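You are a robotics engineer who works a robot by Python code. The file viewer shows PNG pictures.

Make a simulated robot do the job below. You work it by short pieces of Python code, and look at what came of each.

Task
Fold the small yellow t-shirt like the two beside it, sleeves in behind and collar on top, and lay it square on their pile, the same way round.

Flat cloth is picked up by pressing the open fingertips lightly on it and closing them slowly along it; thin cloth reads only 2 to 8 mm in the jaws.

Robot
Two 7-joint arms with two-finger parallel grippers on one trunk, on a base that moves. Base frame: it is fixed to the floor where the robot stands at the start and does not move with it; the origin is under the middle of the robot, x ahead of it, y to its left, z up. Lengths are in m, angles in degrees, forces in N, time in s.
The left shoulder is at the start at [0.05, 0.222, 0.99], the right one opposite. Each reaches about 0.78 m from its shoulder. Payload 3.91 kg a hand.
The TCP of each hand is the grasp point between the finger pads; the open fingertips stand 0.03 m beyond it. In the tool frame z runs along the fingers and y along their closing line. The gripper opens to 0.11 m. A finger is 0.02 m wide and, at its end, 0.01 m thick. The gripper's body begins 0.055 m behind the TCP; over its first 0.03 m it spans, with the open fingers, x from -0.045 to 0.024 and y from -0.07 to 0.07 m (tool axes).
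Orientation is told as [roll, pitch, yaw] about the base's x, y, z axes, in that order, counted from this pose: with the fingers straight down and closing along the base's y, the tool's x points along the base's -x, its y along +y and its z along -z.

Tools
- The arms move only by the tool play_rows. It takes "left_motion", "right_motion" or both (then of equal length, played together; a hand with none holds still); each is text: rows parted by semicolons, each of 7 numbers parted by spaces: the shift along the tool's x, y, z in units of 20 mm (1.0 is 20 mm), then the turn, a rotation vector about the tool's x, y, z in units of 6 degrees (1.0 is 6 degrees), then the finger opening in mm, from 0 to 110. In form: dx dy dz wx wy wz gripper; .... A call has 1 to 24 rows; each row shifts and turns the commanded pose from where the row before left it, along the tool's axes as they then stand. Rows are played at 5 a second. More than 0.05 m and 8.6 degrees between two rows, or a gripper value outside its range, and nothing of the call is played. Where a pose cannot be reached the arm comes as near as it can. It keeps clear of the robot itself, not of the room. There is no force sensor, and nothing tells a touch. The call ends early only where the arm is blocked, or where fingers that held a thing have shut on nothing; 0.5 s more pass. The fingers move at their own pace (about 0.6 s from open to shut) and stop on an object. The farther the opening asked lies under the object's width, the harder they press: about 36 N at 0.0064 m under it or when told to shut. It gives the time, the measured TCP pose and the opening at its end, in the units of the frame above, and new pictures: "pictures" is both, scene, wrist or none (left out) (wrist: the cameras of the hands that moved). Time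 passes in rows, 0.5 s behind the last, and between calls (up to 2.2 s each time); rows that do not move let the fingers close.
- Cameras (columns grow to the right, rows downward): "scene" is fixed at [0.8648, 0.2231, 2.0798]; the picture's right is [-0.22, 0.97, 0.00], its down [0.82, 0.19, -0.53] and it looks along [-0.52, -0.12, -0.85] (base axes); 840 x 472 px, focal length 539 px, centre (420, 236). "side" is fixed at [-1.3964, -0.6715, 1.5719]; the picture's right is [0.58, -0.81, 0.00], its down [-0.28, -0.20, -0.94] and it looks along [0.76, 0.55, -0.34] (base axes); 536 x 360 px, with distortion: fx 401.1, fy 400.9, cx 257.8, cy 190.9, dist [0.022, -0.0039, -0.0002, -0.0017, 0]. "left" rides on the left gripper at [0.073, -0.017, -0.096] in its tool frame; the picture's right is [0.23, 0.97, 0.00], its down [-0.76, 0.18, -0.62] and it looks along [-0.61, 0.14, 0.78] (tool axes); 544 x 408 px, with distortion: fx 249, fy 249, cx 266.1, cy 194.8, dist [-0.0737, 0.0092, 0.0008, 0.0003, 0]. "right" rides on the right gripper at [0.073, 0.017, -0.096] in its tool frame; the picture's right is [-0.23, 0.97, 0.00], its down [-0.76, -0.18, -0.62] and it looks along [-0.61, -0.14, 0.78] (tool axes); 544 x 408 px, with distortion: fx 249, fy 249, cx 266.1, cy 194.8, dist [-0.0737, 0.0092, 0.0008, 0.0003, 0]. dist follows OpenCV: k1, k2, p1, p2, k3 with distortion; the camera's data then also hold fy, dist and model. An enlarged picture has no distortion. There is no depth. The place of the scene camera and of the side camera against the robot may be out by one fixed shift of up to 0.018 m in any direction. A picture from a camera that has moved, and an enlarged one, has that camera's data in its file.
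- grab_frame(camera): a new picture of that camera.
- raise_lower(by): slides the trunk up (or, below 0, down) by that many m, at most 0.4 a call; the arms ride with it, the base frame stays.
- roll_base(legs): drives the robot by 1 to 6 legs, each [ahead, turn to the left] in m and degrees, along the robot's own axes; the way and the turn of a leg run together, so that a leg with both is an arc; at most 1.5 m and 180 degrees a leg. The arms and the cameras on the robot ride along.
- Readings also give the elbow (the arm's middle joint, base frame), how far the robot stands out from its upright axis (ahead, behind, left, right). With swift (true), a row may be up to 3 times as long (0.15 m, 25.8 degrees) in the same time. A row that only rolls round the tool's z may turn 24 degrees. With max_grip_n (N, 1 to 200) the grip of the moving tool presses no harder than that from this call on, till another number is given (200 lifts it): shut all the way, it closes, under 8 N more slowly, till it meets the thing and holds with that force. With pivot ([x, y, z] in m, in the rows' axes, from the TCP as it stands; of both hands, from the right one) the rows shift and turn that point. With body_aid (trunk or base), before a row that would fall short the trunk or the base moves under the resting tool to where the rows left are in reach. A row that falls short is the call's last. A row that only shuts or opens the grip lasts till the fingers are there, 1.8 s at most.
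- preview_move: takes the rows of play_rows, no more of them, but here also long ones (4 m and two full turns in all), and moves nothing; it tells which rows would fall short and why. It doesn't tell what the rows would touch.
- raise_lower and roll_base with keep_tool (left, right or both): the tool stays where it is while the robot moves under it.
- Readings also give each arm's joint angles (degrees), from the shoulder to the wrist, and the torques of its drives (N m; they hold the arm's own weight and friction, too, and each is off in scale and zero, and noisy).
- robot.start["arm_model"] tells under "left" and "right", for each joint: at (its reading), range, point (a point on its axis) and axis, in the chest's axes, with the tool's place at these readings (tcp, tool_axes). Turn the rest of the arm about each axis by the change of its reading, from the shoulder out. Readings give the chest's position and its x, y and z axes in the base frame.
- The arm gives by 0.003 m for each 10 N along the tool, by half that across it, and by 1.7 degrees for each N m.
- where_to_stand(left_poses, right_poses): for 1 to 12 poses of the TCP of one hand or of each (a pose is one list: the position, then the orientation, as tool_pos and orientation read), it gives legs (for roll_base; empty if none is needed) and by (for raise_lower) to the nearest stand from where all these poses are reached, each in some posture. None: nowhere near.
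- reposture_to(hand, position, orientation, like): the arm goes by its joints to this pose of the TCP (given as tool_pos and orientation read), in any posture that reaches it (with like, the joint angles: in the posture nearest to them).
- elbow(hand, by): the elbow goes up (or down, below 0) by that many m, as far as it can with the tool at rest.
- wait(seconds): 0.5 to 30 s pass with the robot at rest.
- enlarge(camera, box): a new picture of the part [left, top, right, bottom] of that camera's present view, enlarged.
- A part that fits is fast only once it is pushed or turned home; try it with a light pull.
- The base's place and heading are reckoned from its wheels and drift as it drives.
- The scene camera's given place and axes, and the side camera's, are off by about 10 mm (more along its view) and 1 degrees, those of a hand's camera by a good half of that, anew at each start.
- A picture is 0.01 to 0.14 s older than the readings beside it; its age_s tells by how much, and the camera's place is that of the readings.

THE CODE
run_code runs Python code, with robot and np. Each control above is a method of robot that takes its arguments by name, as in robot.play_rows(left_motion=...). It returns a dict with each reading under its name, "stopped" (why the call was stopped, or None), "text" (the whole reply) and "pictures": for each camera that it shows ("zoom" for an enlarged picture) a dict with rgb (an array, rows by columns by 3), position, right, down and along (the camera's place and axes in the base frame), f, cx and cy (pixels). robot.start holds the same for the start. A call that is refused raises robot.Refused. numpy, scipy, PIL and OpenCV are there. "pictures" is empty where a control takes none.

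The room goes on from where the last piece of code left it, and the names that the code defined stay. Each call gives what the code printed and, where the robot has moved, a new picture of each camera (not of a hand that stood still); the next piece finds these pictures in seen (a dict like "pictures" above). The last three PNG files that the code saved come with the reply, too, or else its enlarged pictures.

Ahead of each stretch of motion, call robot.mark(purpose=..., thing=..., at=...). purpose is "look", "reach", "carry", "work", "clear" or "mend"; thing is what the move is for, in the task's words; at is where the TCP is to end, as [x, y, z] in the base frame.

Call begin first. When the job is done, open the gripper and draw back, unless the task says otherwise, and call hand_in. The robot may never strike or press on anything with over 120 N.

Request:
begin()

```text
The code runs in /workdir/runs/start0.
time: 0.0
left_tool_pos: [0.4633, -0.0072, 1.1037]
left_orientation: [0.0, 0.0, 0.0]
left_opening: 0.11
left_joint angles: [140.6, -8.8, -130.1, 41.7, -24.9, 103.7, -140.5]
left_joint torques: [11.36, 3.79, 1.32, -5.37, 0.06, -0.05, 0.13]
left_elbow: [0.245, 0.161, 1.208]
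right_tool_pos: [0.316, -0.3411, 1.0935]
right_orientation: [-0.4, 0.1, 0.0]
right_opening: 0.11
right_joint angles: [2.2, 131.6, 25.6, 98.4, -43.2, 105.2, -156.0]
right_joint torques: [6.01, 6.46, 3.46, -4.78, 0.01, -0.01, 0.04]
right_elbow: [0.06, -0.439, 1.195]
trunk travel left (down, up): [-0.232, 0.25]
robot x, y, heading: [0.0015, 0.0008, 0.1]
stands out: [0.51, 0.29, 0.29, 0.51]
chest position: [0.0, -0.0, 0.9905]
chest axes: [[1.0, 0.0, 0.0], [0.0, 1.0, 0.0], [0.0, 0.0, 1.0]]
at 0 s; pictures: scene, right, left, side
```

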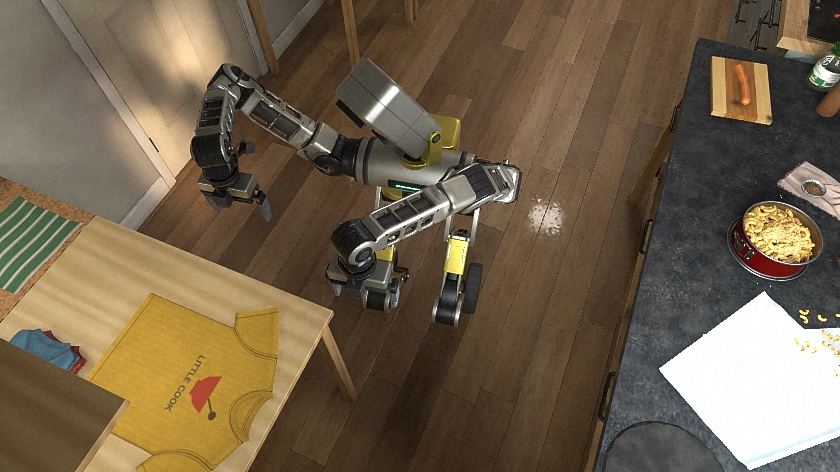

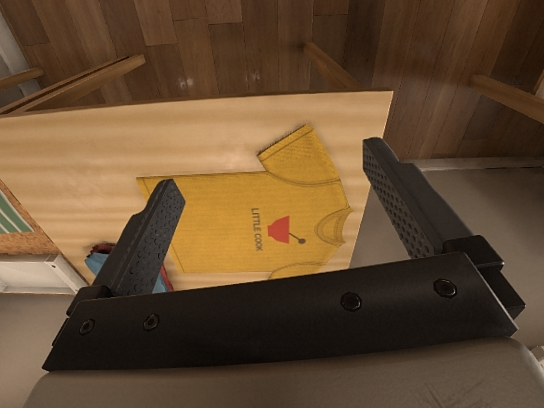

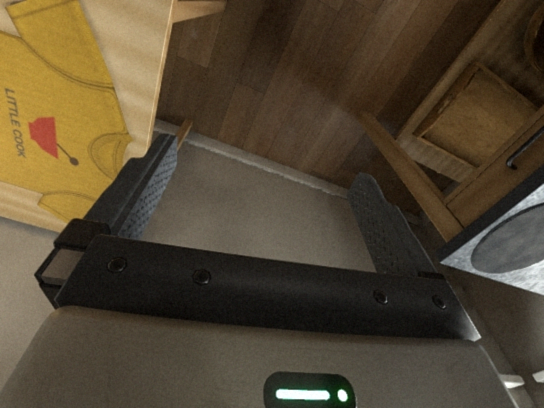

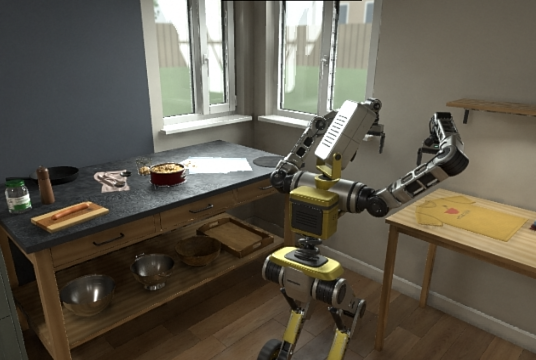

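```python
from PIL import Image
import json
print(robot.start.keys())
for k,v in robot.start['pictures'].items():
    print(k,{a:b for a,b in v.items() if a!='rgb'})
print(robot.start['arm_model'])
z=robot.enlarge(camera='scene',box=[0,260,360,472])
z=robot.enlarge(camera='side',box=[376,170,536,277])
z=robot.enlarge(camera='right',box=[60,100,400,310])
```

```text
dict_keys(['stopped', 'text', 'time', 'left_tool_pos', 'left_orientation', 'left_opening', 'left_joint angles', 'left_joint torques', 'left_elbow', 'right_tool_pos', 'right_orientation', 'right_opening', 'right_joint angles', 'right_joint torques', 'right_elbow', 'trunk travel left (down, up)', 'robot x, y, heading', 'stands out', 'chest position', 'chest axes', 'pictures', 'arm_model'])
scene {'position': array([0.8648, 0.2231, 2.0798]), 'right': array([-0.2235,  0.9747,  0.    ]), 'down': array([ 0.8247,  0.1891, -0.5331]), 'along': array([-0.5196, -0.1191, -0.8461]), 'f': 539.1, 'cx': 420.0, 'cy': 236.0, 'age_s': 0.107}
right {'position': array([ 0.2429, -0.3232,  1.1902]), 'right': array([ 0.2274,  0.9738, -0.0094]), 'down': array([ 0.7629, -0.1721,  0.6232]), 'along': array([ 0.6053, -0.1489, -0.782 ]), 'f': 249.0, 'cx': 266.1, 'cy': 194.8, 'fy': 249.0, 'dist': array([-0.0737,  0.0092,  0.0008,  0.0003,  0.    ]), 'model': 'radial', 'age_s': 0.088}
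left {'position': array([ 0.3916, -0.0242,  1.2002]), 'right': array([-0.2285,  0.9736, -0.0016]), 'down': array([0.7612, 0.1797, 0.6231]), 'along': array([ 0.6069,  0.1412, -0.7822]), 'f': 249.0, 'cx': 266.1, 'cy': 194.8, 'fy': 249.0, 'dist': array([-0.0737,  0.0092,  0.0008,  0.0003,  0.    ]), 'model': 'radial', 'age_s': 0.117}
side {'position': array([-1.3964, -0.6715,  1.5719]), 'right': array([ 0.5846, -0.8113,  0.    ]), 'down': array([-0.2761, -0.1989, -0.9403]), 'along': array([ 0.7629,  0.5497, -0.3403]), 'f': 401.1, 'cx': 257.8, 'cy': 190.9, 'fy': 400.9, 'dist': array([ 0.022 , -0.0039, -0.0002, -0.0017,  0.    ]), 'model': 'radial', 'age_s': 0.1}
{'left': {'at': [140.6, -8.85, -130.14, 41.71, -24.89, 103.7, -140.5], 'range': [[-66.0, 170.0], [-23.0, 147.0], [-147.0, 147.0], [2.0, 144.0], [-164.0, 164.0], [-115.0, 115.0], [-172.0, 172.0]], 'point': [[0.05, 0.1578, 0.0], [0.05, 0.2222, 0.0], [0.106, 0.2085, 0.0682], [0.2451, 0.1614, 0.2172], [0.3163, 0.1137, 0.2567], [0.4632, -0.0072, 0.3032], [0.4632, -0.0072, 0.2482]], 'axis': [[0.0, -1.0, 0.0], [-0.7727, 0.0, 0.6348], [-0.6272, 0.1538, -0.7635], [0.6536, 0.637, -0.4087], [-0.75, 0.6174, -0.2373], [0.6355, 0.7721, 0.0002], [-0.0005, 0.0001, 1.0]], 'slides': [False, False, False, False, False, False, False], 'tcp': [0.4633, -0.0072, 0.1132], 'tool_axes': [[-1.0, -0.0008, -0.0005], [-0.0008, 1.0, -0.0001], [0.0005, -0.0001, -1.0]]}, 'right': {'at': [2.24, 131.61, 25.63, 98.4, -43.18, 105.19, -156.04], 'range': [[-66.0, 170.0], [-23.0, 147.0], [-147.0, 147.0], [2.0, 144.0], [-164.0, 164.0], [-115.0, 115.0], [-172.0, 172.0]], 'point': [[0.05, -0.1578, 0.0], [0.05, -0.2222, 0.0], [0.0477, -0.289, 0.0592], [0.06, -0.439, 0.2046], [0.1435, -0.4167, 0.2426], [0.3163, -0.3397, 0.293], [0.3162, -0.3401, 0.238]], 'axis':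 [[0.0, -1.0, 0.0], [-0.9992, 0.0, -0.0391], [-0.026, -0.7477, 0.6636], [-0.4586, 0.5987, 0.6567], [0.8825, 0.3934, 0.2577], [-0.4056, 0.914, -0.0062], [-0.0016, -0.0075, -1.0]], 'slides': [False, False, False, False, False, False, False], 'tcp': [0.316, -0.3411, 0.103], 'tool_axes': [[-1.0, 0.0005, 0.0016], [0.0005, 1.0, -0.0075], [-0.0016, -0.0075, -1.0]]}}
at 0 s; pictures: 002_zoom.png, 003_zoom.png, 004_zoom.png
```

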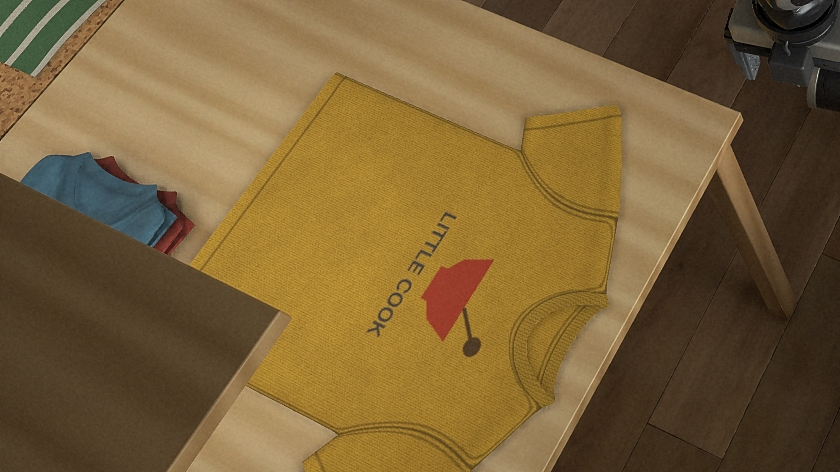

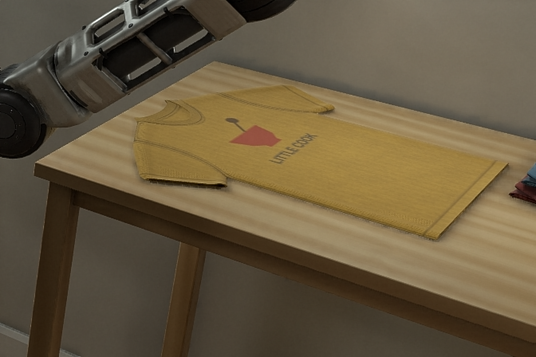

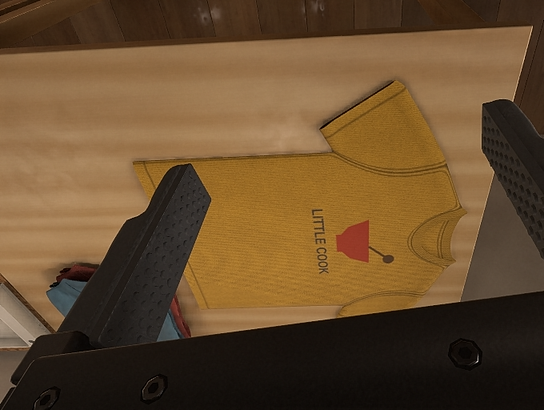

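```python
z1=robot.enlarge(camera='scene',box=[0,300,140,379])
z2=robot.enlarge(camera='side',box=[446,180,536,270])
z3=robot.enlarge(camera='right',box=[70,225,190,315])
```

```text
at 0 s; pictures: 005_zoom.png, 006_zoom.png, 007_zoom.png
```

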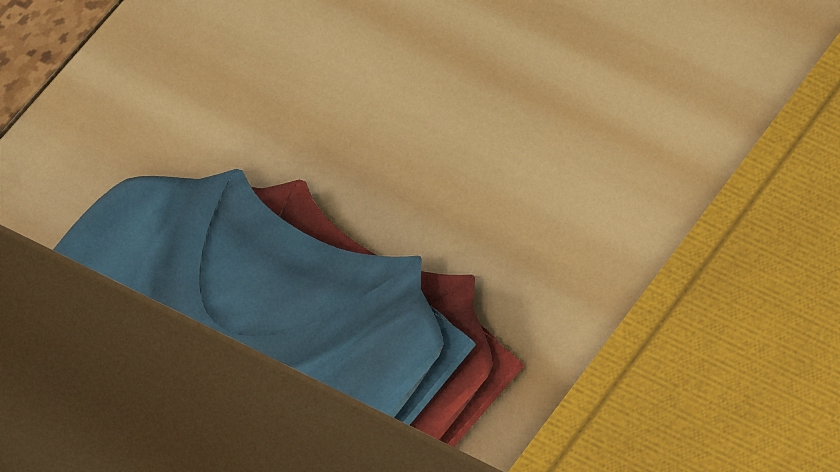

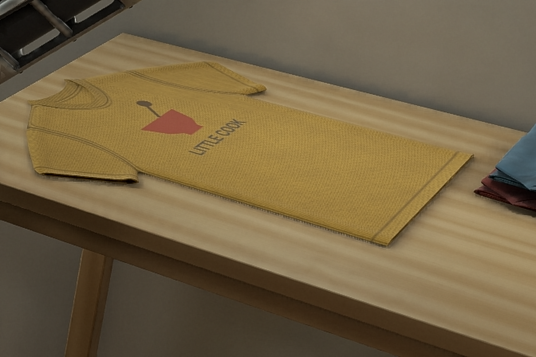

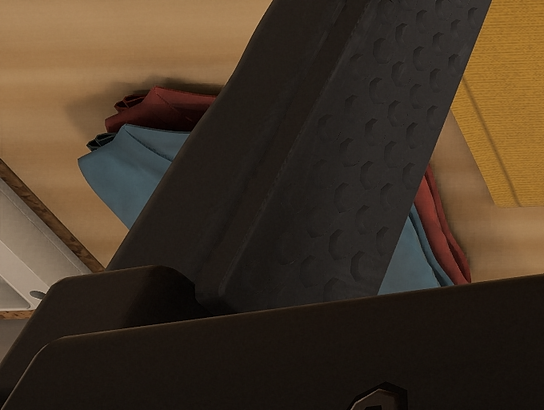

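```python
import cv2
S=robot.start['pictures']
def ray(p,u,v):
    if 'dist' in p and p.get('dist') is not None:
        K=np.array([[p['f'],0,p['cx']],[0,p.get('fy',p['f']),p['cy']],[0,0,1]])
        x,y=cv2.undistortPoints(np.array([[[u,v]]],float),K,np.array(p['dist'],float))[0,0]
    else:
        x=(u-p['cx'])/p['f'];y=(v-p['cy'])/p.get('fy',p['f'])
    d=np.array(p['along'])+x*np.array(p['right'])+y*np.array(p['down'])
    return np.array(p['position']),d/np.linalg.norm(d)
def onz(p,u,v,z):
    o,d=ray(p,u,v);return o+d*(z-o[2])/d[2]
def tri(obs):
    A=np.zeros((3,3));b=np.zeros(3)
    rs=[ray(*o) for o in obs]
    for o,d in rs:
        M=np.eye(3)-np.outer(d,d);A+=M;b+=M@o
    X=np.linalg.solve(A,b)
    return X,[round(float(np.linalg.norm(np.cross(X-o,d))),4) for o,d in rs]
def proj(p,X):
    X=np.atleast_2d(np.array(X,float))-p['position']
    c=np.stack([X@p['right'],X@p['down'],X@p['along']],1)
    K=np.array([[p['f'],0,p['cx']],[0,p.get('fy',p['f']),p['cy']],[0,0,1]])
    d=np.array(p['dist'],float) if p.get('dist') is not None else np.zeros(5)
    uv=cv2.projectPoints(c,np.zeros(3),np.zeros(3),K,d)[0][:,0]
    uv[c[:,2]<=0.01]=-1e5
    return uv
zs=robot.enlarge(camera='scene',box=[0,260,360,472])['pictures']['zoom']
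zd=robot.enlarge(camera='side',box=[376,170,536,277])['pictures']['zoom']
zr=robot.enlarge(camera='right',box=[60,100,400,310])['pictures']['zoom']
for z in (zs,zd,zr): print({a:b for a,b in z.items() if a!='rgb'},z['rgb'].shape)
print('table corner',tri([(zs,742,114),(zd,35,163),(zr,532,26)]))
print('hem near',tri([(zs,336,73),(zd,437,238),(zr,134,161)]))
print('sleeve tip',tri([(zs,621,106),(zd,138,178),(zr,402,81)]))
print('sleeve low',tri([(zs,525,117),(zd,227,184),(zr,320,128)]))
print('spoon',tri([(zs,472,347),(zd,231,120),(zr,388,259)]))
print('armpit',tri([(zs,521,151),(zd,229,177),(zr,333,151)]))
```

```text
{'position': array([0.8648, 0.2231, 2.0798]), 'right': array([-0.2235,  0.9747,  0.    ]), 'down': array([ 0.8247,  0.1891, -0.5331]), 'along': array([-0.5196, -0.1191, -0.8461]), 'f': 1200.2, 'cx': 935.1, 'cy': -53.4, 'age_s': 0.107} (472, 840, 3)
{'position': array([-1.3964, -0.6715,  1.5719]), 'right': array([ 0.5846, -0.8113,  0.    ]), 'down': array([-0.2761, -0.1989, -0.9403]), 'along': array([ 0.7629,  0.5497, -0.3403]), 'f': 1341.4, 'cx': -391.9, 'cy': 69.7, 'age_s': 0.1} (357, 536, 3)
{'position': array([ 0.2429, -0.3232,  1.1902]), 'right': array([ 0.2274,  0.9738, -0.0094]), 'down': array([ 0.7629, -0.1721,  0.6232]), 'along': array([ 0.6053, -0.1489, -0.782 ]), 'f': 376.6, 'cx': 333.8, 'cy': 188.2, 'age_s': 0.088} (410, 544, 3)
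table corner (array([ 0.37141122, -0.14268245,  0.80131204]), [0.0266, 0.0012, 0.026])
hem near (array([ 0.42385507, -0.61875043,  0.80970007]), [0.0198, 0.014, 0.0159])
sleeve tip (array([ 0.39278924, -0.27770798,  0.81133526]), [0.0229, 0.0057, 0.0238])
sleeve low (array([ 0.4277774 , -0.37832635,  0.81665937]), [0.0206, 0.0082, 0.0177])
spoon (array([ 0.67353312, -0.33251064,  0.81234944]), [0.0199, 0.0044, 0.0159])
armpit (array([ 0.46486944, -0.37163027,  0.81064048]), [0.0226, 0.0093, 0.0174])
at 0 s; pictures: 008_zoom.png, 009_zoom.png, 010_zoom.png
```

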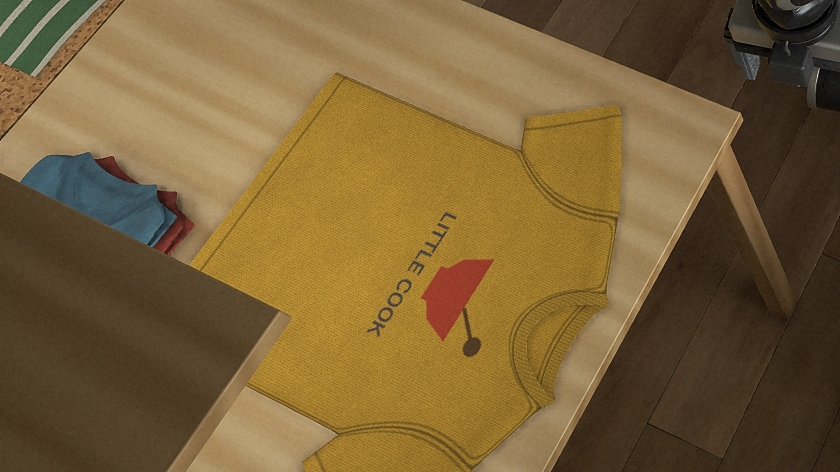

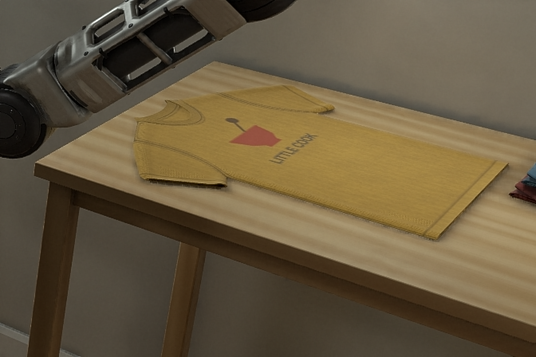

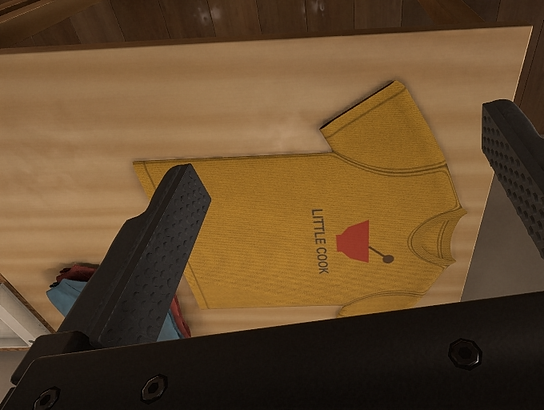

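```python
zl=robot.enlarge(camera='left',box=[0,0,280,260])['pictures']['zoom']
print({a:b for a,b in zl.items() if a!='rgb'},zl['rgb'].shape)
def ortho(p,z,x0=0.25,x1=1.05,y0=-1.15,y1=0.0,res=0.00125,grid=True):
    xs=np.arange(x1,x0,-res);ys=np.arange(y1,y0,-res)
    X,Y=np.meshgrid(xs,ys,indexing='ij')
    P=np.stack([X.ravel(),Y.ravel(),np.full(X.size,z)],1)
    Q=P-p['position'];c=np.stack([Q@p['right'],Q@p['down'],Q@p['along']],1)
    x=c[:,0]/c[:,2];y=c[:,1]/c[:,2];r2=x*x+y*y
    bad=(c[:,2]<0.01)
    if p.get('dist') is not None:
        k1,k2,p1,p2,k3=p['dist'];bad|=r2>3.5
        f=1+k1*r2+k2*r2**2+k3*r2**3
        x,y=x*f+2*p1*x*y+p2*(r2+2*x*x),y*f+p1*(r2+2*y*y)+2*p2*x*y
    u=x*p['f']+p['cx'];v=y*p.get('fy',p['f'])+p['cy'];u[bad]=-10;v[bad]=-10
    im=cv2.remap(np.ascontiguousarray(p['rgb']),u.reshape(X.shape).astype('f4'),v.reshape(X.shape).astype('f4'),cv2.INTER_LINEAR)
    if grid:
        g=im.copy()
        for x in np.arange(np.ceil(x0*10-1e-6)/10,x1,0.1):
            r=int(round((x1-x)/res));cv2.line(g,(0,r),(im.shape[1],r),(0,255,255),1);cv2.putText(im,'%.1f'%x,(2,r-2),0,0.4,(0,255,255),1);cv2.putText(g,'%.1f'%x,(2,r-2),0,0.4,(0,255,255),1)
        for y in np.arange(np.ceil(y0*10-1e-6)/10,y1,0.1):
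            cc=int(round((y1-y)/res));cv2.line(g,(cc,0),(cc,im.shape[0]),(0,255,255),1);cv2.putText(im,'%.1f'%y,(cc+2,12),0,0.4,(0,255,255),1);cv2.putText(g,'%.1f'%y,(cc+2,12),0,0.4,(0,255,255),1)
        im=cv2.addWeighted(im,0.65,g,0.35,0)
    return im
def save(im,n): Image.fromarray(im).save(n)
save(zl['rgb'],'zl.png')
save(ortho(zs,0.80),'o_s.png');save(ortho(S['right'],0.80),'o_r.png')
```

```text
{'position': array([ 0.3916, -0.0242,  1.2002]), 'right': array([-0.2285,  0.9736, -0.0016]), 'down': array([0.7612, 0.1797, 0.6231]), 'along': array([ 0.6069,  0.1412, -0.7822]), 'f': 347.1, 'cx': 454.3, 'cy': 310.2, 'age_s': 0.117} (410, 544, 3)
at 0 s; pictures: zl.png, o_s.png, o_r.png
```

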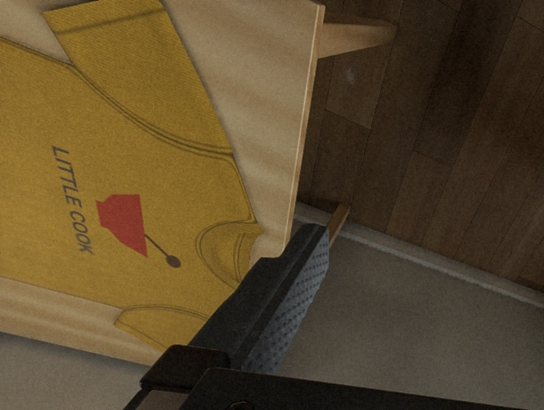

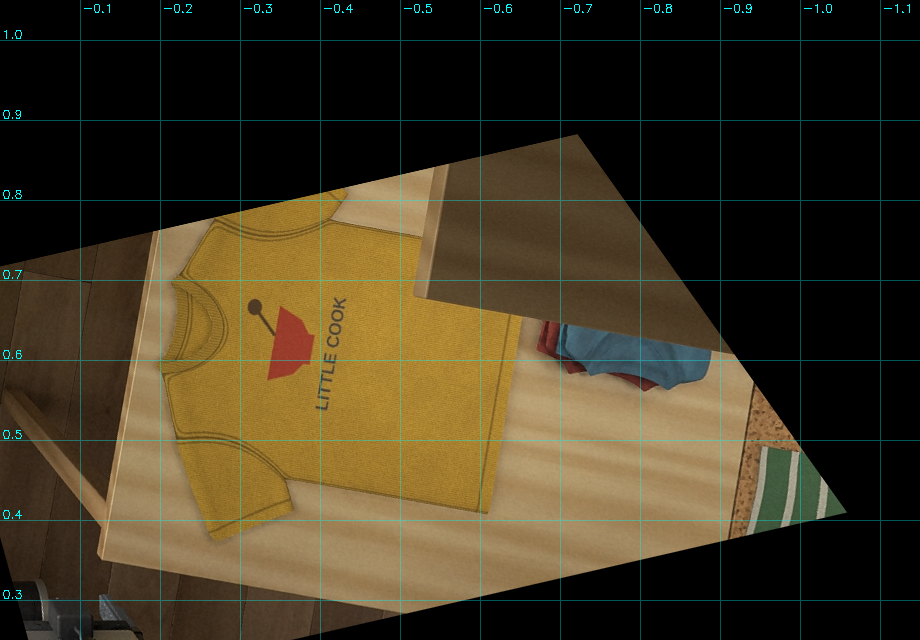

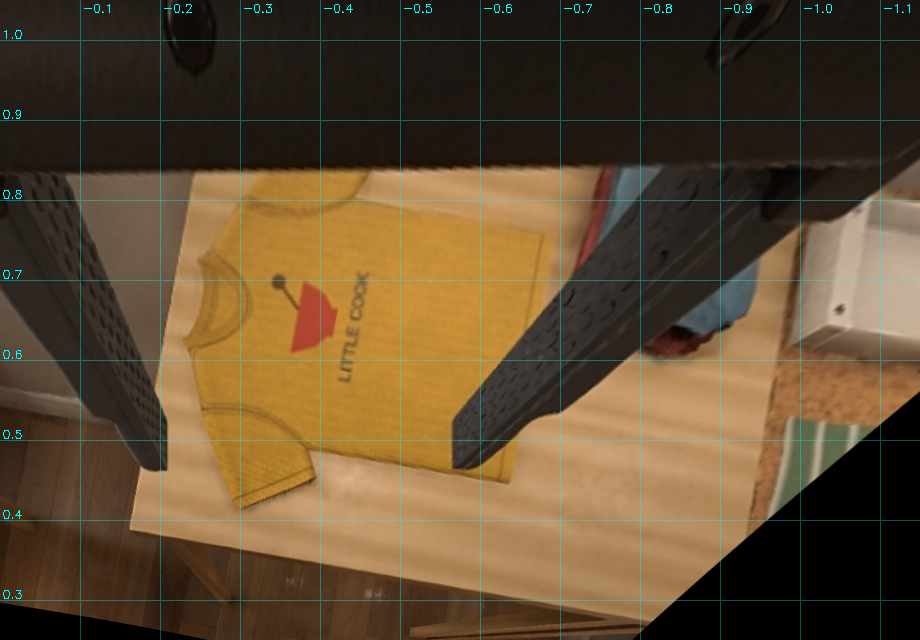

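```python
pts={'tcorner':dict(s=(742,114),d=(35,163),r=(532,26),l=(325,7)),
'slow':dict(s=(525,117),d=(227,184),r=(320,128),l=(43,7)),
'spoon':dict(s=(472,347),d=(231,120),r=(388,259),l=(174,262)),
'armpit':dict(s=(521,151),d=(229,177),r=(333,151),l=(74,65)),
'potA':dict(s=(494,260),d=(229,141),r=(370,220),l=(140,195)),
'potB':dict(s=(443,341),d=(258,125),r=(368,263),l=(147,258)),
'neckN':dict(s=(607,307),d=(134,121),r=(468,214),l=(264,232)),
'farslow':dict(s=(303,464),d=(334,109),l=(113,323)),
'hemN':dict(s=(336,73),d=(437,238),r=(134,161)),
'stip':dict(s=(621,106),d=(138,178),r=(402,81)),
'hemF':dict(d=(509,163),r=(200,310))}
C=dict(s=zs,d=zd,r=zr,l=zl)
for n,o in pts.items():
    for ks in ('rl','sd','sdrl'):
        if all(k in o for k in ks):
            X,e=tri([(C[k],*o[k]) for k in ks]);print(n,ks,X.round(3),e)
z4=robot.enlarge(camera='side',box=[416,70,536,150])['pictures']['zoom']
z5=robot.enlarge(camera='side',box=[200,60,536,360])['pictures']['zoom']
```

```text
tcorner rl [ 0.401 -0.148  0.768] [0.0006, 0.0006]
tcorner sd [ 0.357 -0.135  0.803] [0.0124, 0.0124]
tcorner sdrl [ 0.382 -0.14   0.799] [0.0332, 0.0023, 0.0216, 0.0183]
slow rl [ 0.46  -0.395  0.782] [0.0021, 0.0021]
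slow sd [ 0.418 -0.375  0.811] [0.0121, 0.0121]
slow sdrl [ 0.438 -0.376  0.811] [0.0262, 0.0082, 0.0157, 0.0177]
spoon rl [ 0.723 -0.348  0.78 ] [0.0, 0.0]
spoon sd [ 0.671 -0.326  0.808] [0.012, 0.012]
spoon sdrl [ 0.683 -0.329  0.812] [0.0215, 0.0067, 0.0174, 0.0158]
armpit rl [ 0.502 -0.389  0.777] [0.0001, 0.0001]
armpit sd [ 0.456 -0.368  0.805] [0.0144, 0.0144]
armpit sdrl [ 0.476 -0.369  0.807] [0.0281, 0.0099, 0.0153, 0.0192]
potA rl [ 0.629 -0.362  0.783] [0.0001, 0.0001]
potA sd [ 0.581 -0.342  0.809] [0.0126, 0.0126]
potA sdrl [ 0.596 -0.344  0.812] [0.0232, 0.0083, 0.0156, 0.017]
potB rl [ 0.724 -0.382  0.782] [0.0002, 0.0002]
potB sd [ 0.672 -0.361  0.807] [0.0146, 0.0146]
potB sdrl [ 0.685 -0.363  0.811] [0.023, 0.0105, 0.015, 0.0163]
neckN rl [ 0.646 -0.221  0.783] [0.001, 0.001]
neckN sd [ 0.6   -0.205  0.803] [0.0109, 0.0109]
neckN sdrl [ 0.615 -0.21   0.807] [0.024, 0.0067, 0.019, 0.014]
farslow sd [ 0.813 -0.443  0.806] [0.0133, 0.0133]
hemN sd [ 0.411 -0.621  0.804] [0.0136, 0.0136]
stip sd [ 0.379 -0.272  0.807] [0.0103, 0.0103]
at 0 s; pictures: 012_zoom.png, 013_zoom.png
```

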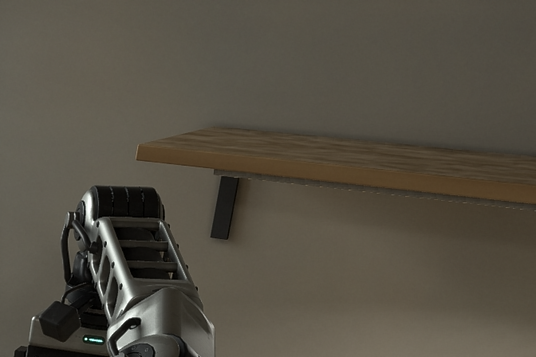

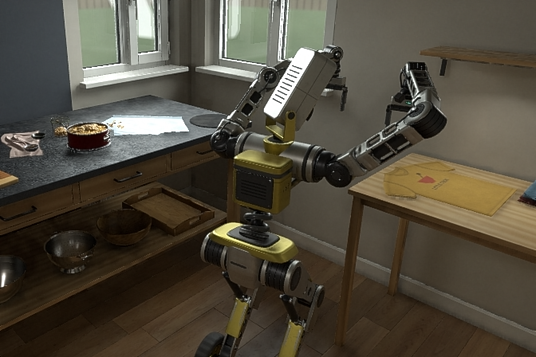

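```python
print('shelf corner',tri([(zs,291,316),(z4,137,146)]))
for n,uv in dict(farcorner=(214,62),nearcorner=(35,163),faredge=(535,128)).items(): print(n,onz(zd,*uv,0.803).round(3))
a=robot.enlarge(camera='scene',box=[300,110,560,340])['pictures']['zoom']
b=robot.enlarge(camera='side',box=[230,150,440,360])['pictures']['zoom']
print(a['rgb'].shape,b['rgb'].shape)
c=robot.enlarge(camera='right',box=[0,0,544,408])['pictures']['zoom']
```

```text
shelf corner (array([ 0.75457318, -0.2413835 ,  1.30195889]), [0.0132, 0.0132])
farcorner [ 0.965 -0.248  0.803]
nearcorner [ 0.366 -0.145  0.803]
faredge [ 0.933 -0.711  0.803]
(472, 840, 3) (357, 536, 3)
at 0 s; pictures: 014_zoom.png, 015_zoom.png, 016_zoom.png
```

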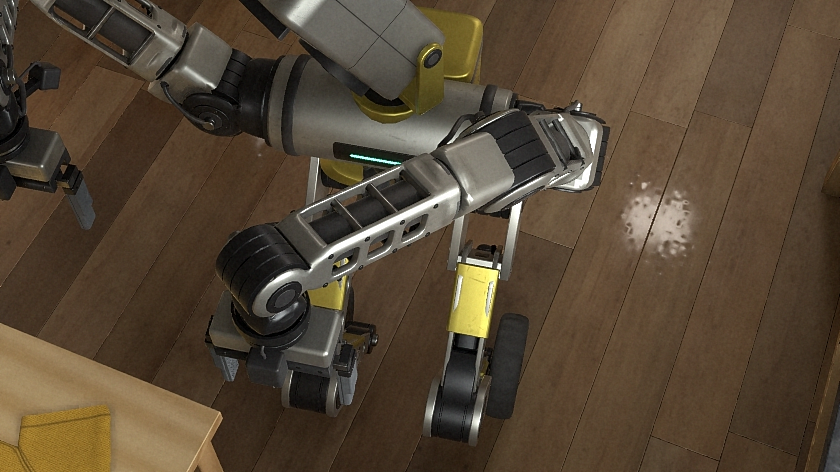

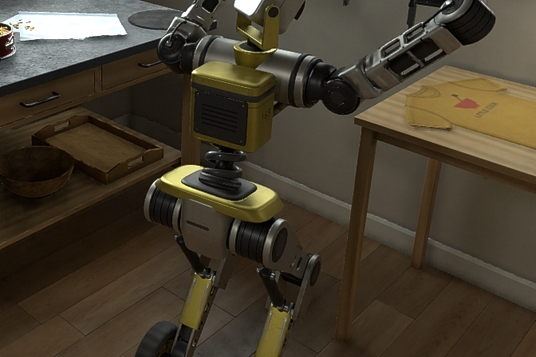

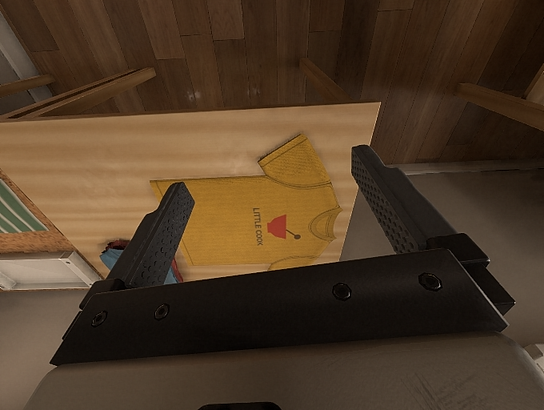

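```python
print('right knee',tri([(a,312,392),(b,305,266)]))
print('right finger tips in scene', proj(a,[[0.316,-0.3411+0.06,1.0635],[0.4633,-0.0072+0.06,1.0737],[0.4633,-0.0072-0.06,1.0737]]))
for P in ([0,0,0.6],[0.1,-0.1,0.6],[0.05,-0.222,0.99],[0,0,0.78]): print(P,proj(b,P).round(0),proj(a,P).round(0))
print('leg foot',onz(b,343,340,0).round(3), onz(S['scene'],352,398,0).round(3))
from scipy.spatial.transform import Rotation as Rot
from scipy.optimize import least_squares
AM=robot.start['arm_model']
def fk(side,q):
    m=AM[side];R=np.eye(3);t=np.zeros(3);pts=[]
    for i in range(7):
        p=np.array(m['point'][i]);ax=np.array(m['axis'][i]);ax=ax/np.linalg.norm(ax)
        pts.append(R@p+t)
        Ri=Rot.from_rotvec(ax*np.radians(q[i]-m['at'][i])).as_matrix()
        t=R@(p-Ri@p)+t;R=R@Ri
    return R@np.array(m['tcp'])+t,R@np.array(m['tool_axes']).T,np.array(pts)
for s in ('left','right'):
    P=np.array(AM[s]['point']);print(s,np.linalg.norm(P[3]-P[1]),np.linalg.norm(P[5]-P[3]),np.linalg.norm(P[5]-AM[s]['tcp']))
    p,R,pts=fk(s,[0]*7);print(p.round(3),R.round(2),pts.round(3))
im=S['scene']['rgb'].copy()
for x in (0.1,0.2,0.3):
    for z,col in ((0.35,(255,0,0)),(0.6,(0,255,0)),(0.9,(0,128,255))):
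        pass
print(robot.where_to_stand(left_poses=[[0.78,-0.29,0.81,0,0,-10]],right_poses=[[0.72,-0.68,0.81,0,0,-10]])['text'])
```

```text
right knee (array([ 0.14252659, -0.10775429,  0.43218799]), [0.0181, 0.0181])
right finger tips in scene [[ 60.94749414 252.95415246]
 [321.39867339 435.81795587]
 [204.18872946 410.56616384]]
[0, 0, 0.6] [[242. 223.]] [[384. 280.]]
[0.1, -0.1, 0.6] [[294. 218.]] [[305. 322.]]
[0.05, -0.222, 0.99] [[349.  95.]] [[200. 120.]]
[0, 0, 0.78] [[246. 160.]] [[383. 215.]]
leg foot [ 0.437 -0.172  0.   ] [ 0.361 -0.16   0.   ]
left 0.2982222158055969 0.28877252293111266 0.19000002631578766
[ 0.05   0.222 -0.776] [[-1. -0. -0.]
 [-0.  1. -0.]
 [ 0. -0. -1.]] [[ 0.05   0.158  0.   ]
 [ 0.05   0.222  0.   ]
 [ 0.05   0.222 -0.089]
 [ 0.07   0.222 -0.298]
 [ 0.05   0.222 -0.39 ]
 [ 0.05   0.222 -0.586]
 [ 0.05   0.222 -0.641]]
right 0.2982673297563781 0.2887295274127674 0.19000539466025695
[ 0.05  -0.222 -0.776] [[-1. -0.  0.]
 [-0.  1.  0.]
 [-0.  0. -1.]] [[ 0.05  -0.158  0.   ]
 [ 0.05  -0.222  0.   ]
 [ 0.05  -0.222 -0.089]
 [ 0.07  -0.222 -0.298]
 [ 0.05  -0.222 -0.39 ]
 [ 0.05  -0.222 -0.586]
 [ 0.05  -0.222 -0.641]]
legs: None
by: None
at 0 s; pictures: scene, side
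```

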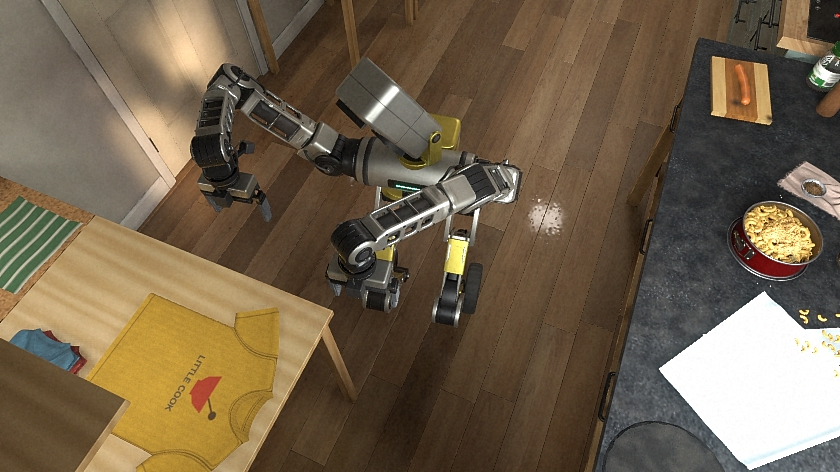

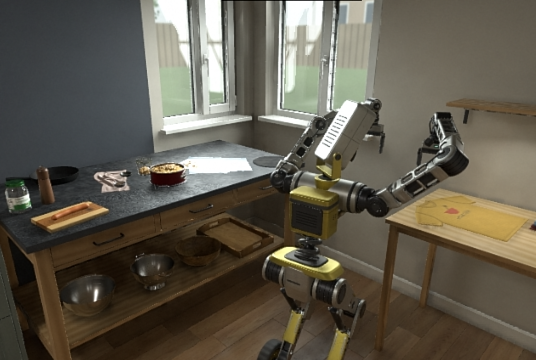

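```python
TH=np.radians(-9.7);T0=np.array([0.395,-0.153]);ZT=0.78
U=np.array([np.cos(TH),np.sin(TH),0]);W=np.array([np.sin(TH),-np.cos(TH),0])
def B(u,w,h=0): return np.array([T0[0],T0[1],ZT])+u*U+w*W+np.array([0,0,h])
def UW(P):
    d=np.array(P)-np.array([T0[0],T0[1],ZT]);return np.array([d@U,d@W,d[2]])
for u in (0.1,0.2,0.3,0.35,0.4,0.45,0.5):
  for pitch in (0,-25):
    r=robot.where_to_stand(left_poses=[list(B(u,0.07,0.03))+[0,pitch,-10]],right_poses=[list(B(u,0.46,0.03))+[0,pitch,-10]])
    legs=r.get('legs');x=y=0;hd=0.
    if legs:
        for d,t in legs:
            t=np.radians(t)
            if abs(t)<1e-6: x+=d*np.cos(hd);y+=d*np.sin(hd)
            else: x+=d/t*(np.sin(hd+t)-np.sin(hd));y+=-d/t*(np.cos(hd+t)-np.cos(hd))
            hd+=t
    print(u,pitch,legs,r.get('by'),UW([x,y,0]).round(3),round(np.degrees(hd),1))
```

```text
0.1 0 [[0.0, -63.4], [0.1677, 0.0], [0.0, 63.4]] 0.0 [-0.316  0.051 -0.78 ] 0.0
0.1 -25 [[0.0, -45.0], [0.1061, 0.0], [0.0, 45.0]] 0.0 [-0.329 -0.023 -0.78 ] 0.0
0.2 0 [[0.0, -78.7], [0.3824, 0.0], [0.0, 78.7]] 0.0 [-0.278  0.273 -0.78 ] 0.0
0.2 -25 [[0.0, -71.6], [0.2372, 0.0], [0.0, 71.6]] 0.0 [-0.303  0.125 -0.78 ] 0.0
0.3 0 [[0.0, -71.6], [0.4743, 0.0], [0.0, 71.6]] 0.0 [-0.192  0.334 -0.78 ] 0.0
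0.3 -25 [[0.0, -71.6], [0.4743, 0.0], [0.0, 71.6]] 0.0 [-0.192  0.334 -0.78 ] 0.0
0.35 0 [[0.0, -71.6], [0.4743, 0.0], [0.0, 71.6]] 0.0 [-0.192  0.334 -0.78 ] 0.0
0.35 -25 [[0.0, -71.6], [0.4743, 0.0], [0.0, 71.6]] 0.0 [-0.192  0.334 -0.78 ] 0.0
0.4 0 None None [-0.415 -0.084 -0.78 ] 0.0
0.4 -25 [[0.0, -71.6], [0.4743, 0.0], [0.0, 71.6]] 0.0 [-0.192  0.334 -0.78 ] 0.0
0.45 0 None None [-0.415 -0.084 -0.78 ] 0.0
0.45 -25 [[0.0, -71.6], [0.4743, 0.0], [0.0, 71.6]] 0.0 [-0.192  0.334 -0.78 ] 0.0
0.5 0 None None [-0.415 -0.084 -0.78 ] 0.0
0.5 -25 None None [-0.415 -0.084 -0.78 ] 0.0
at 0 s; pictures: scene, side
```

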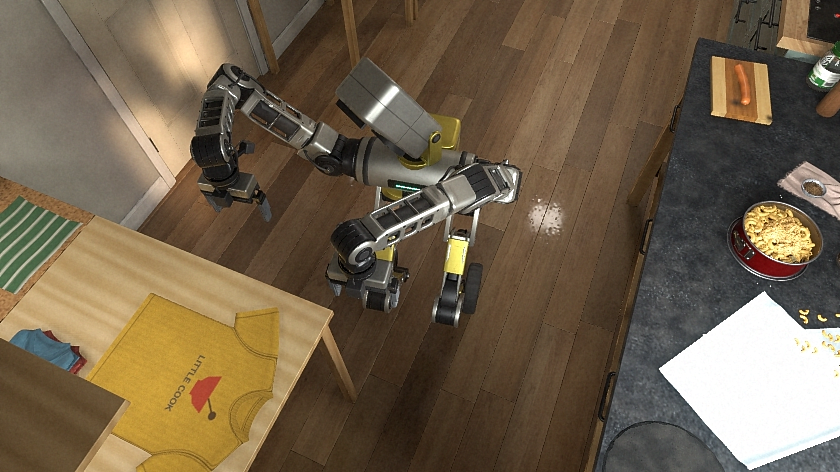

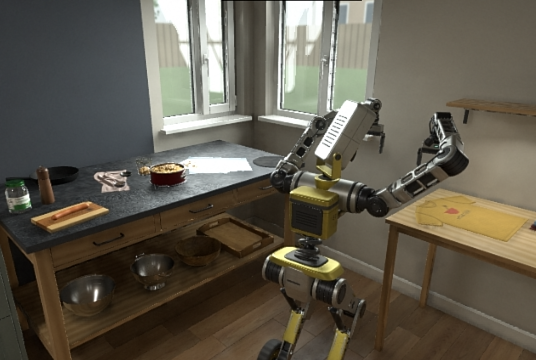

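```python
for uv in [(170,186),(120,232),(265,75),(320,10),(275,72),(358,62)]:
    P=onz(S['scene'],*uv,0.02)+[0.035,-0.02,0];print(uv,P.round(2),UW(P).round(2))
for uv in [(92,215),(0,178),(0,325),(332,312)]:
    P=onz(S['scene'],*uv,0.80)+[0.035,-0.02,0];print(uv,P.round(2),UW(P).round(2))
def roll(legs,x=0.0015,y=0.0008,hd=np.radians(0.1),n=10):
    out=[]
    for d,t in legs:
        for k in range(n):
            dd=d/n;tt=np.radians(t)/n
            x+=dd*np.cos(hd+tt/2);y+=dd*np.sin(hd+tt/2);hd+=tt;out.append((x,y,hd))
    return out
goal=B(-0.20,0.38)
def f(p):
    o=roll([[0,p[0]],[p[1],0],[0.22,-9.8-p[0]]])[-1];return [o[0]-goal[0],o[1]-goal[1]]
p=least_squares(f,[-80,0.3]).x;legs=[[0,round(p[0],1)],[round(p[1],3),0],[0.22,round(-9.8-p[0],1)]];print(legs,goal)
for x,y,hd in roll(legs,n=4):
    R2=np.array([[np.cos(hd),-np.sin(hd)],[np.sin(hd),np.cos(hd)]])
    print([UW([*(R2@np.array(q)+[x,y]),0])[:2].round(2).tolist() for q in ([0,0],[0.52,0],[0.36,-0.41],[0.06,-0.5],[0.25,0.2])])
```

```text
(170, 186) [-0.37 -1.32  0.02] [-0.56  1.28 -0.76]
(120, 232) [-0.08 -1.42  0.02] [-0.26  1.33 -0.76]
(265, 75) [-1.2  -1.16  0.02] [-1.41  1.27 -0.76]
(320, 10) [-1.83 -1.05  0.02] [-2.04  1.26 -0.76]
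(275, 72) [-1.24 -1.12  0.02] [-1.45  1.23 -0.76]
(358, 62) [-1.42 -0.69  0.02] [-1.7   0.84 -0.76]
(92, 215) [ 0.26 -0.91  0.8 ] [-0.01  0.77  0.02]
(0, 178) [ 0.2  -1.26  0.8 ] [-0.01  1.12  0.02]
(0, 325) [ 0.61 -0.96  0.8 ] [0.35 0.76 0.02]
(332, 312) [ 0.39 -0.15  0.8 ] [-0.01 -0.01  0.02]
[[0, np.float64(-89.9)], [np.float64(0.34), 0], [0.22, np.float64(80.1)]] [ 0.13383334 -0.49386944  0.78      ]
[[-0.41, -0.09], [0.09, 0.03], [-0.15, 0.39], [-0.46, 0.42], [-0.13, -0.23]]
[[-0.41, -0.09], [0.01, 0.21], [-0.36, 0.46], [-0.65, 0.36], [-0.09, -0.1]]
[[-0.41, -0.09], [-0.14, 0.35], [-0.57, 0.44], [-0.8, 0.23], [-0.11, 0.02]]
[[-0.41, -0.09], [-0.32, 0.43], [-0.76, 0.34], [-0.9, 0.06], [-0.17, 0.13]]
[[-0.4, -0.0], [-0.31, 0.51], [-0.74, 0.42], [-0.88, 0.14], [-0.16, 0.21]]
[[-0.38, 0.08], [-0.3, 0.59], [-0.73, 0.51], [-0.87, 0.23], [-0.14, 0.29]]
[[-0.37, 0.17], [-0.28, 0.68], [-0.71, 0.59], [-0.85, 0.31], [-0.13, 0.38]]
[[-0.36, 0.25], [-0.27, 0.76], [-0.7, 0.67], [-0.84, 0.39], [-0.12, 0.46]]
[[-0.34, 0.3], [-0.08, 0.75], [-0.51, 0.82], [-0.74, 0.6], [-0.04, 0.42]]
[[-0.3, 0.34], [0.1, 0.68], [-0.29, 0.89], [-0.58, 0.76], [0.02, 0.35]]
[[-0.25, 0.37], [0.23, 0.55], [-0.06, 0.88], [-0.37, 0.86], [0.05, 0.27]]
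[[-0.2, 0.38], [0.32, 0.38], [0.16, 0.79], [-0.14, 0.88], [0.05, 0.18]]
at 0 s; pictures: none, as the robot has not moved
```

```python
def f(p):
    o=roll([[0,p[0]],[p[1],0],[0.14,-9.8-p[0]]])[-1];return [o[0]-goal[0],o[1]-goal[1]]
p=least_squares(f,[-80,0.3]).x;legs=[[0.0,float(round(p[0],1))],[float(round(p[1],3)),0.0],[0.14,float(round(-9.8-p[0],1))]];print(legs)
robot.mark(purpose='reach',thing='yellow t-shirt',at=[float(v) for v in B(0.26,0.39,0.32)])
last=robot.roll_base(legs=legs);print(last['text'])
```

```text
[[0.0, -84.0], [0.402, 0.0], [0.14, 74.2]]
time: 9.3
left_tool_pos: [0.5906, -0.5708, 1.1037]
left_orientation: [0.0, 0.0, -9.8]
left_opening: 0.11
left_joint angles: [140.5, -8.8, -129.9, 41.6, -25.1, 103.8, -140.4]
left_joint torques: [10.75, 3.56, 1.24, -5.47, -0.06, 0.04, 0.07]
left_elbow: [0.405, -0.367, 1.207]
right_tool_pos: [0.3887, -0.8746, 1.0931]
right_orientation: [-0.4, 0.1, -9.8]
right_opening: 0.11
right_joint angles: [2.2, 131.6, 25.6, 98.4, -43.3, 105.2, -156.0]
right_joint torques: [6.57, 6.19, 3.46, -4.51, 0.03, 0.0, 0.02]
right_elbow: [0.12, -0.927, 1.195]
trunk travel left (down, up): [-0.232, 0.25]
robot x, y, heading: [0.1373, -0.4828, -9.8]
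stands out: [0.51, 0.29, 0.29, 0.51]
chest position: [0.1353, -0.4844, 0.9905]
chest axes: [[0.9854, -0.1704, 0.0001], [0.1704, 0.9854, 0.0002], [-0.0002, -0.0002, 1.0]]
at 9 s; pictures: scene, right, left, side
```

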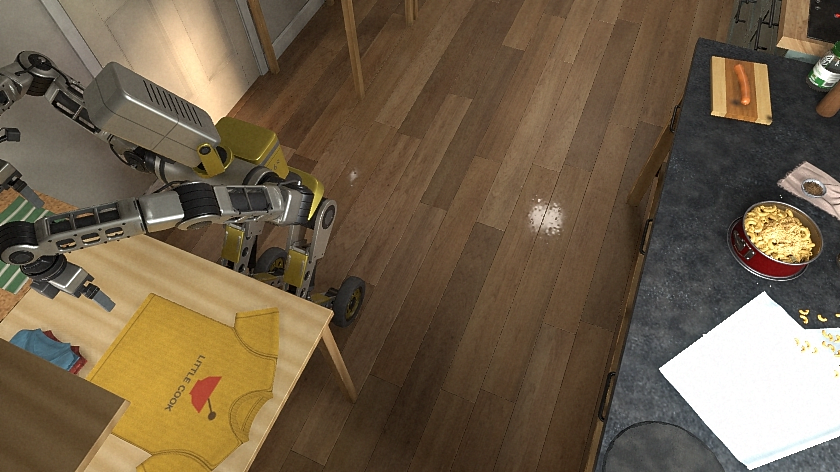

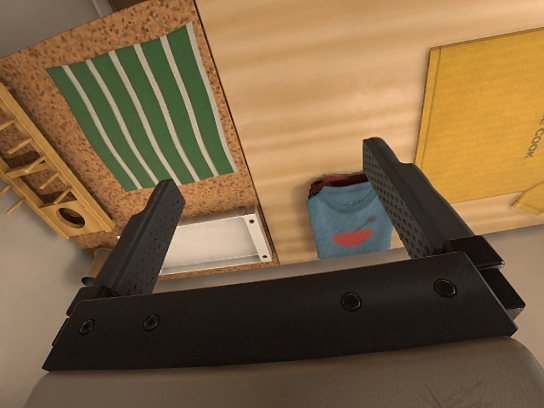

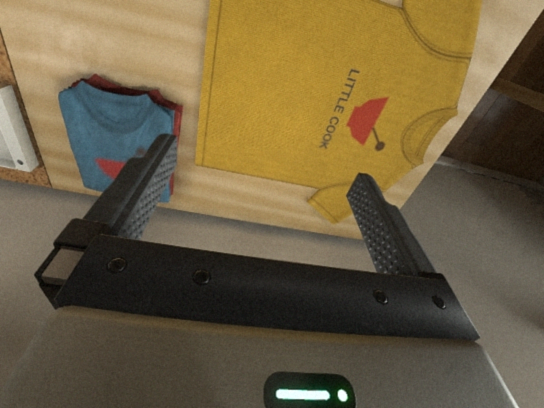

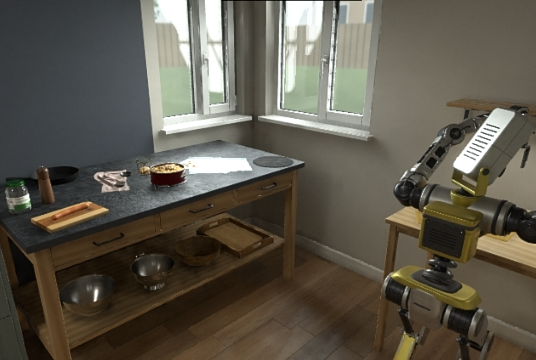

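```python
P1=dict(seen)
pl=robot.enlarge(camera='left',box=[40,60,240,210])['pictures']['zoom']
pr=robot.enlarge(camera='right',box=[280,160,420,265])['pictures']['zoom']
pl2=robot.enlarge(camera='left',box=[160,0,500,255])['pictures']['zoom']
pr2=robot.enlarge(camera='right',box=[340,10,544,240])['pictures']['zoom']
def up(im,k=2): return cv2.resize(im,None,fx=k,fy=k,interpolation=cv2.INTER_CUBIC)
save(up(pl['rgb']),'a.png');save(up(pr['rgb']),'b.png');save(np.hstack([up(pl2['rgb'],1.5),up(pr2['rgb'],1.5)]),'c.png')
```

```text
at 9 s; pictures: a.png, b.png, c.png
```

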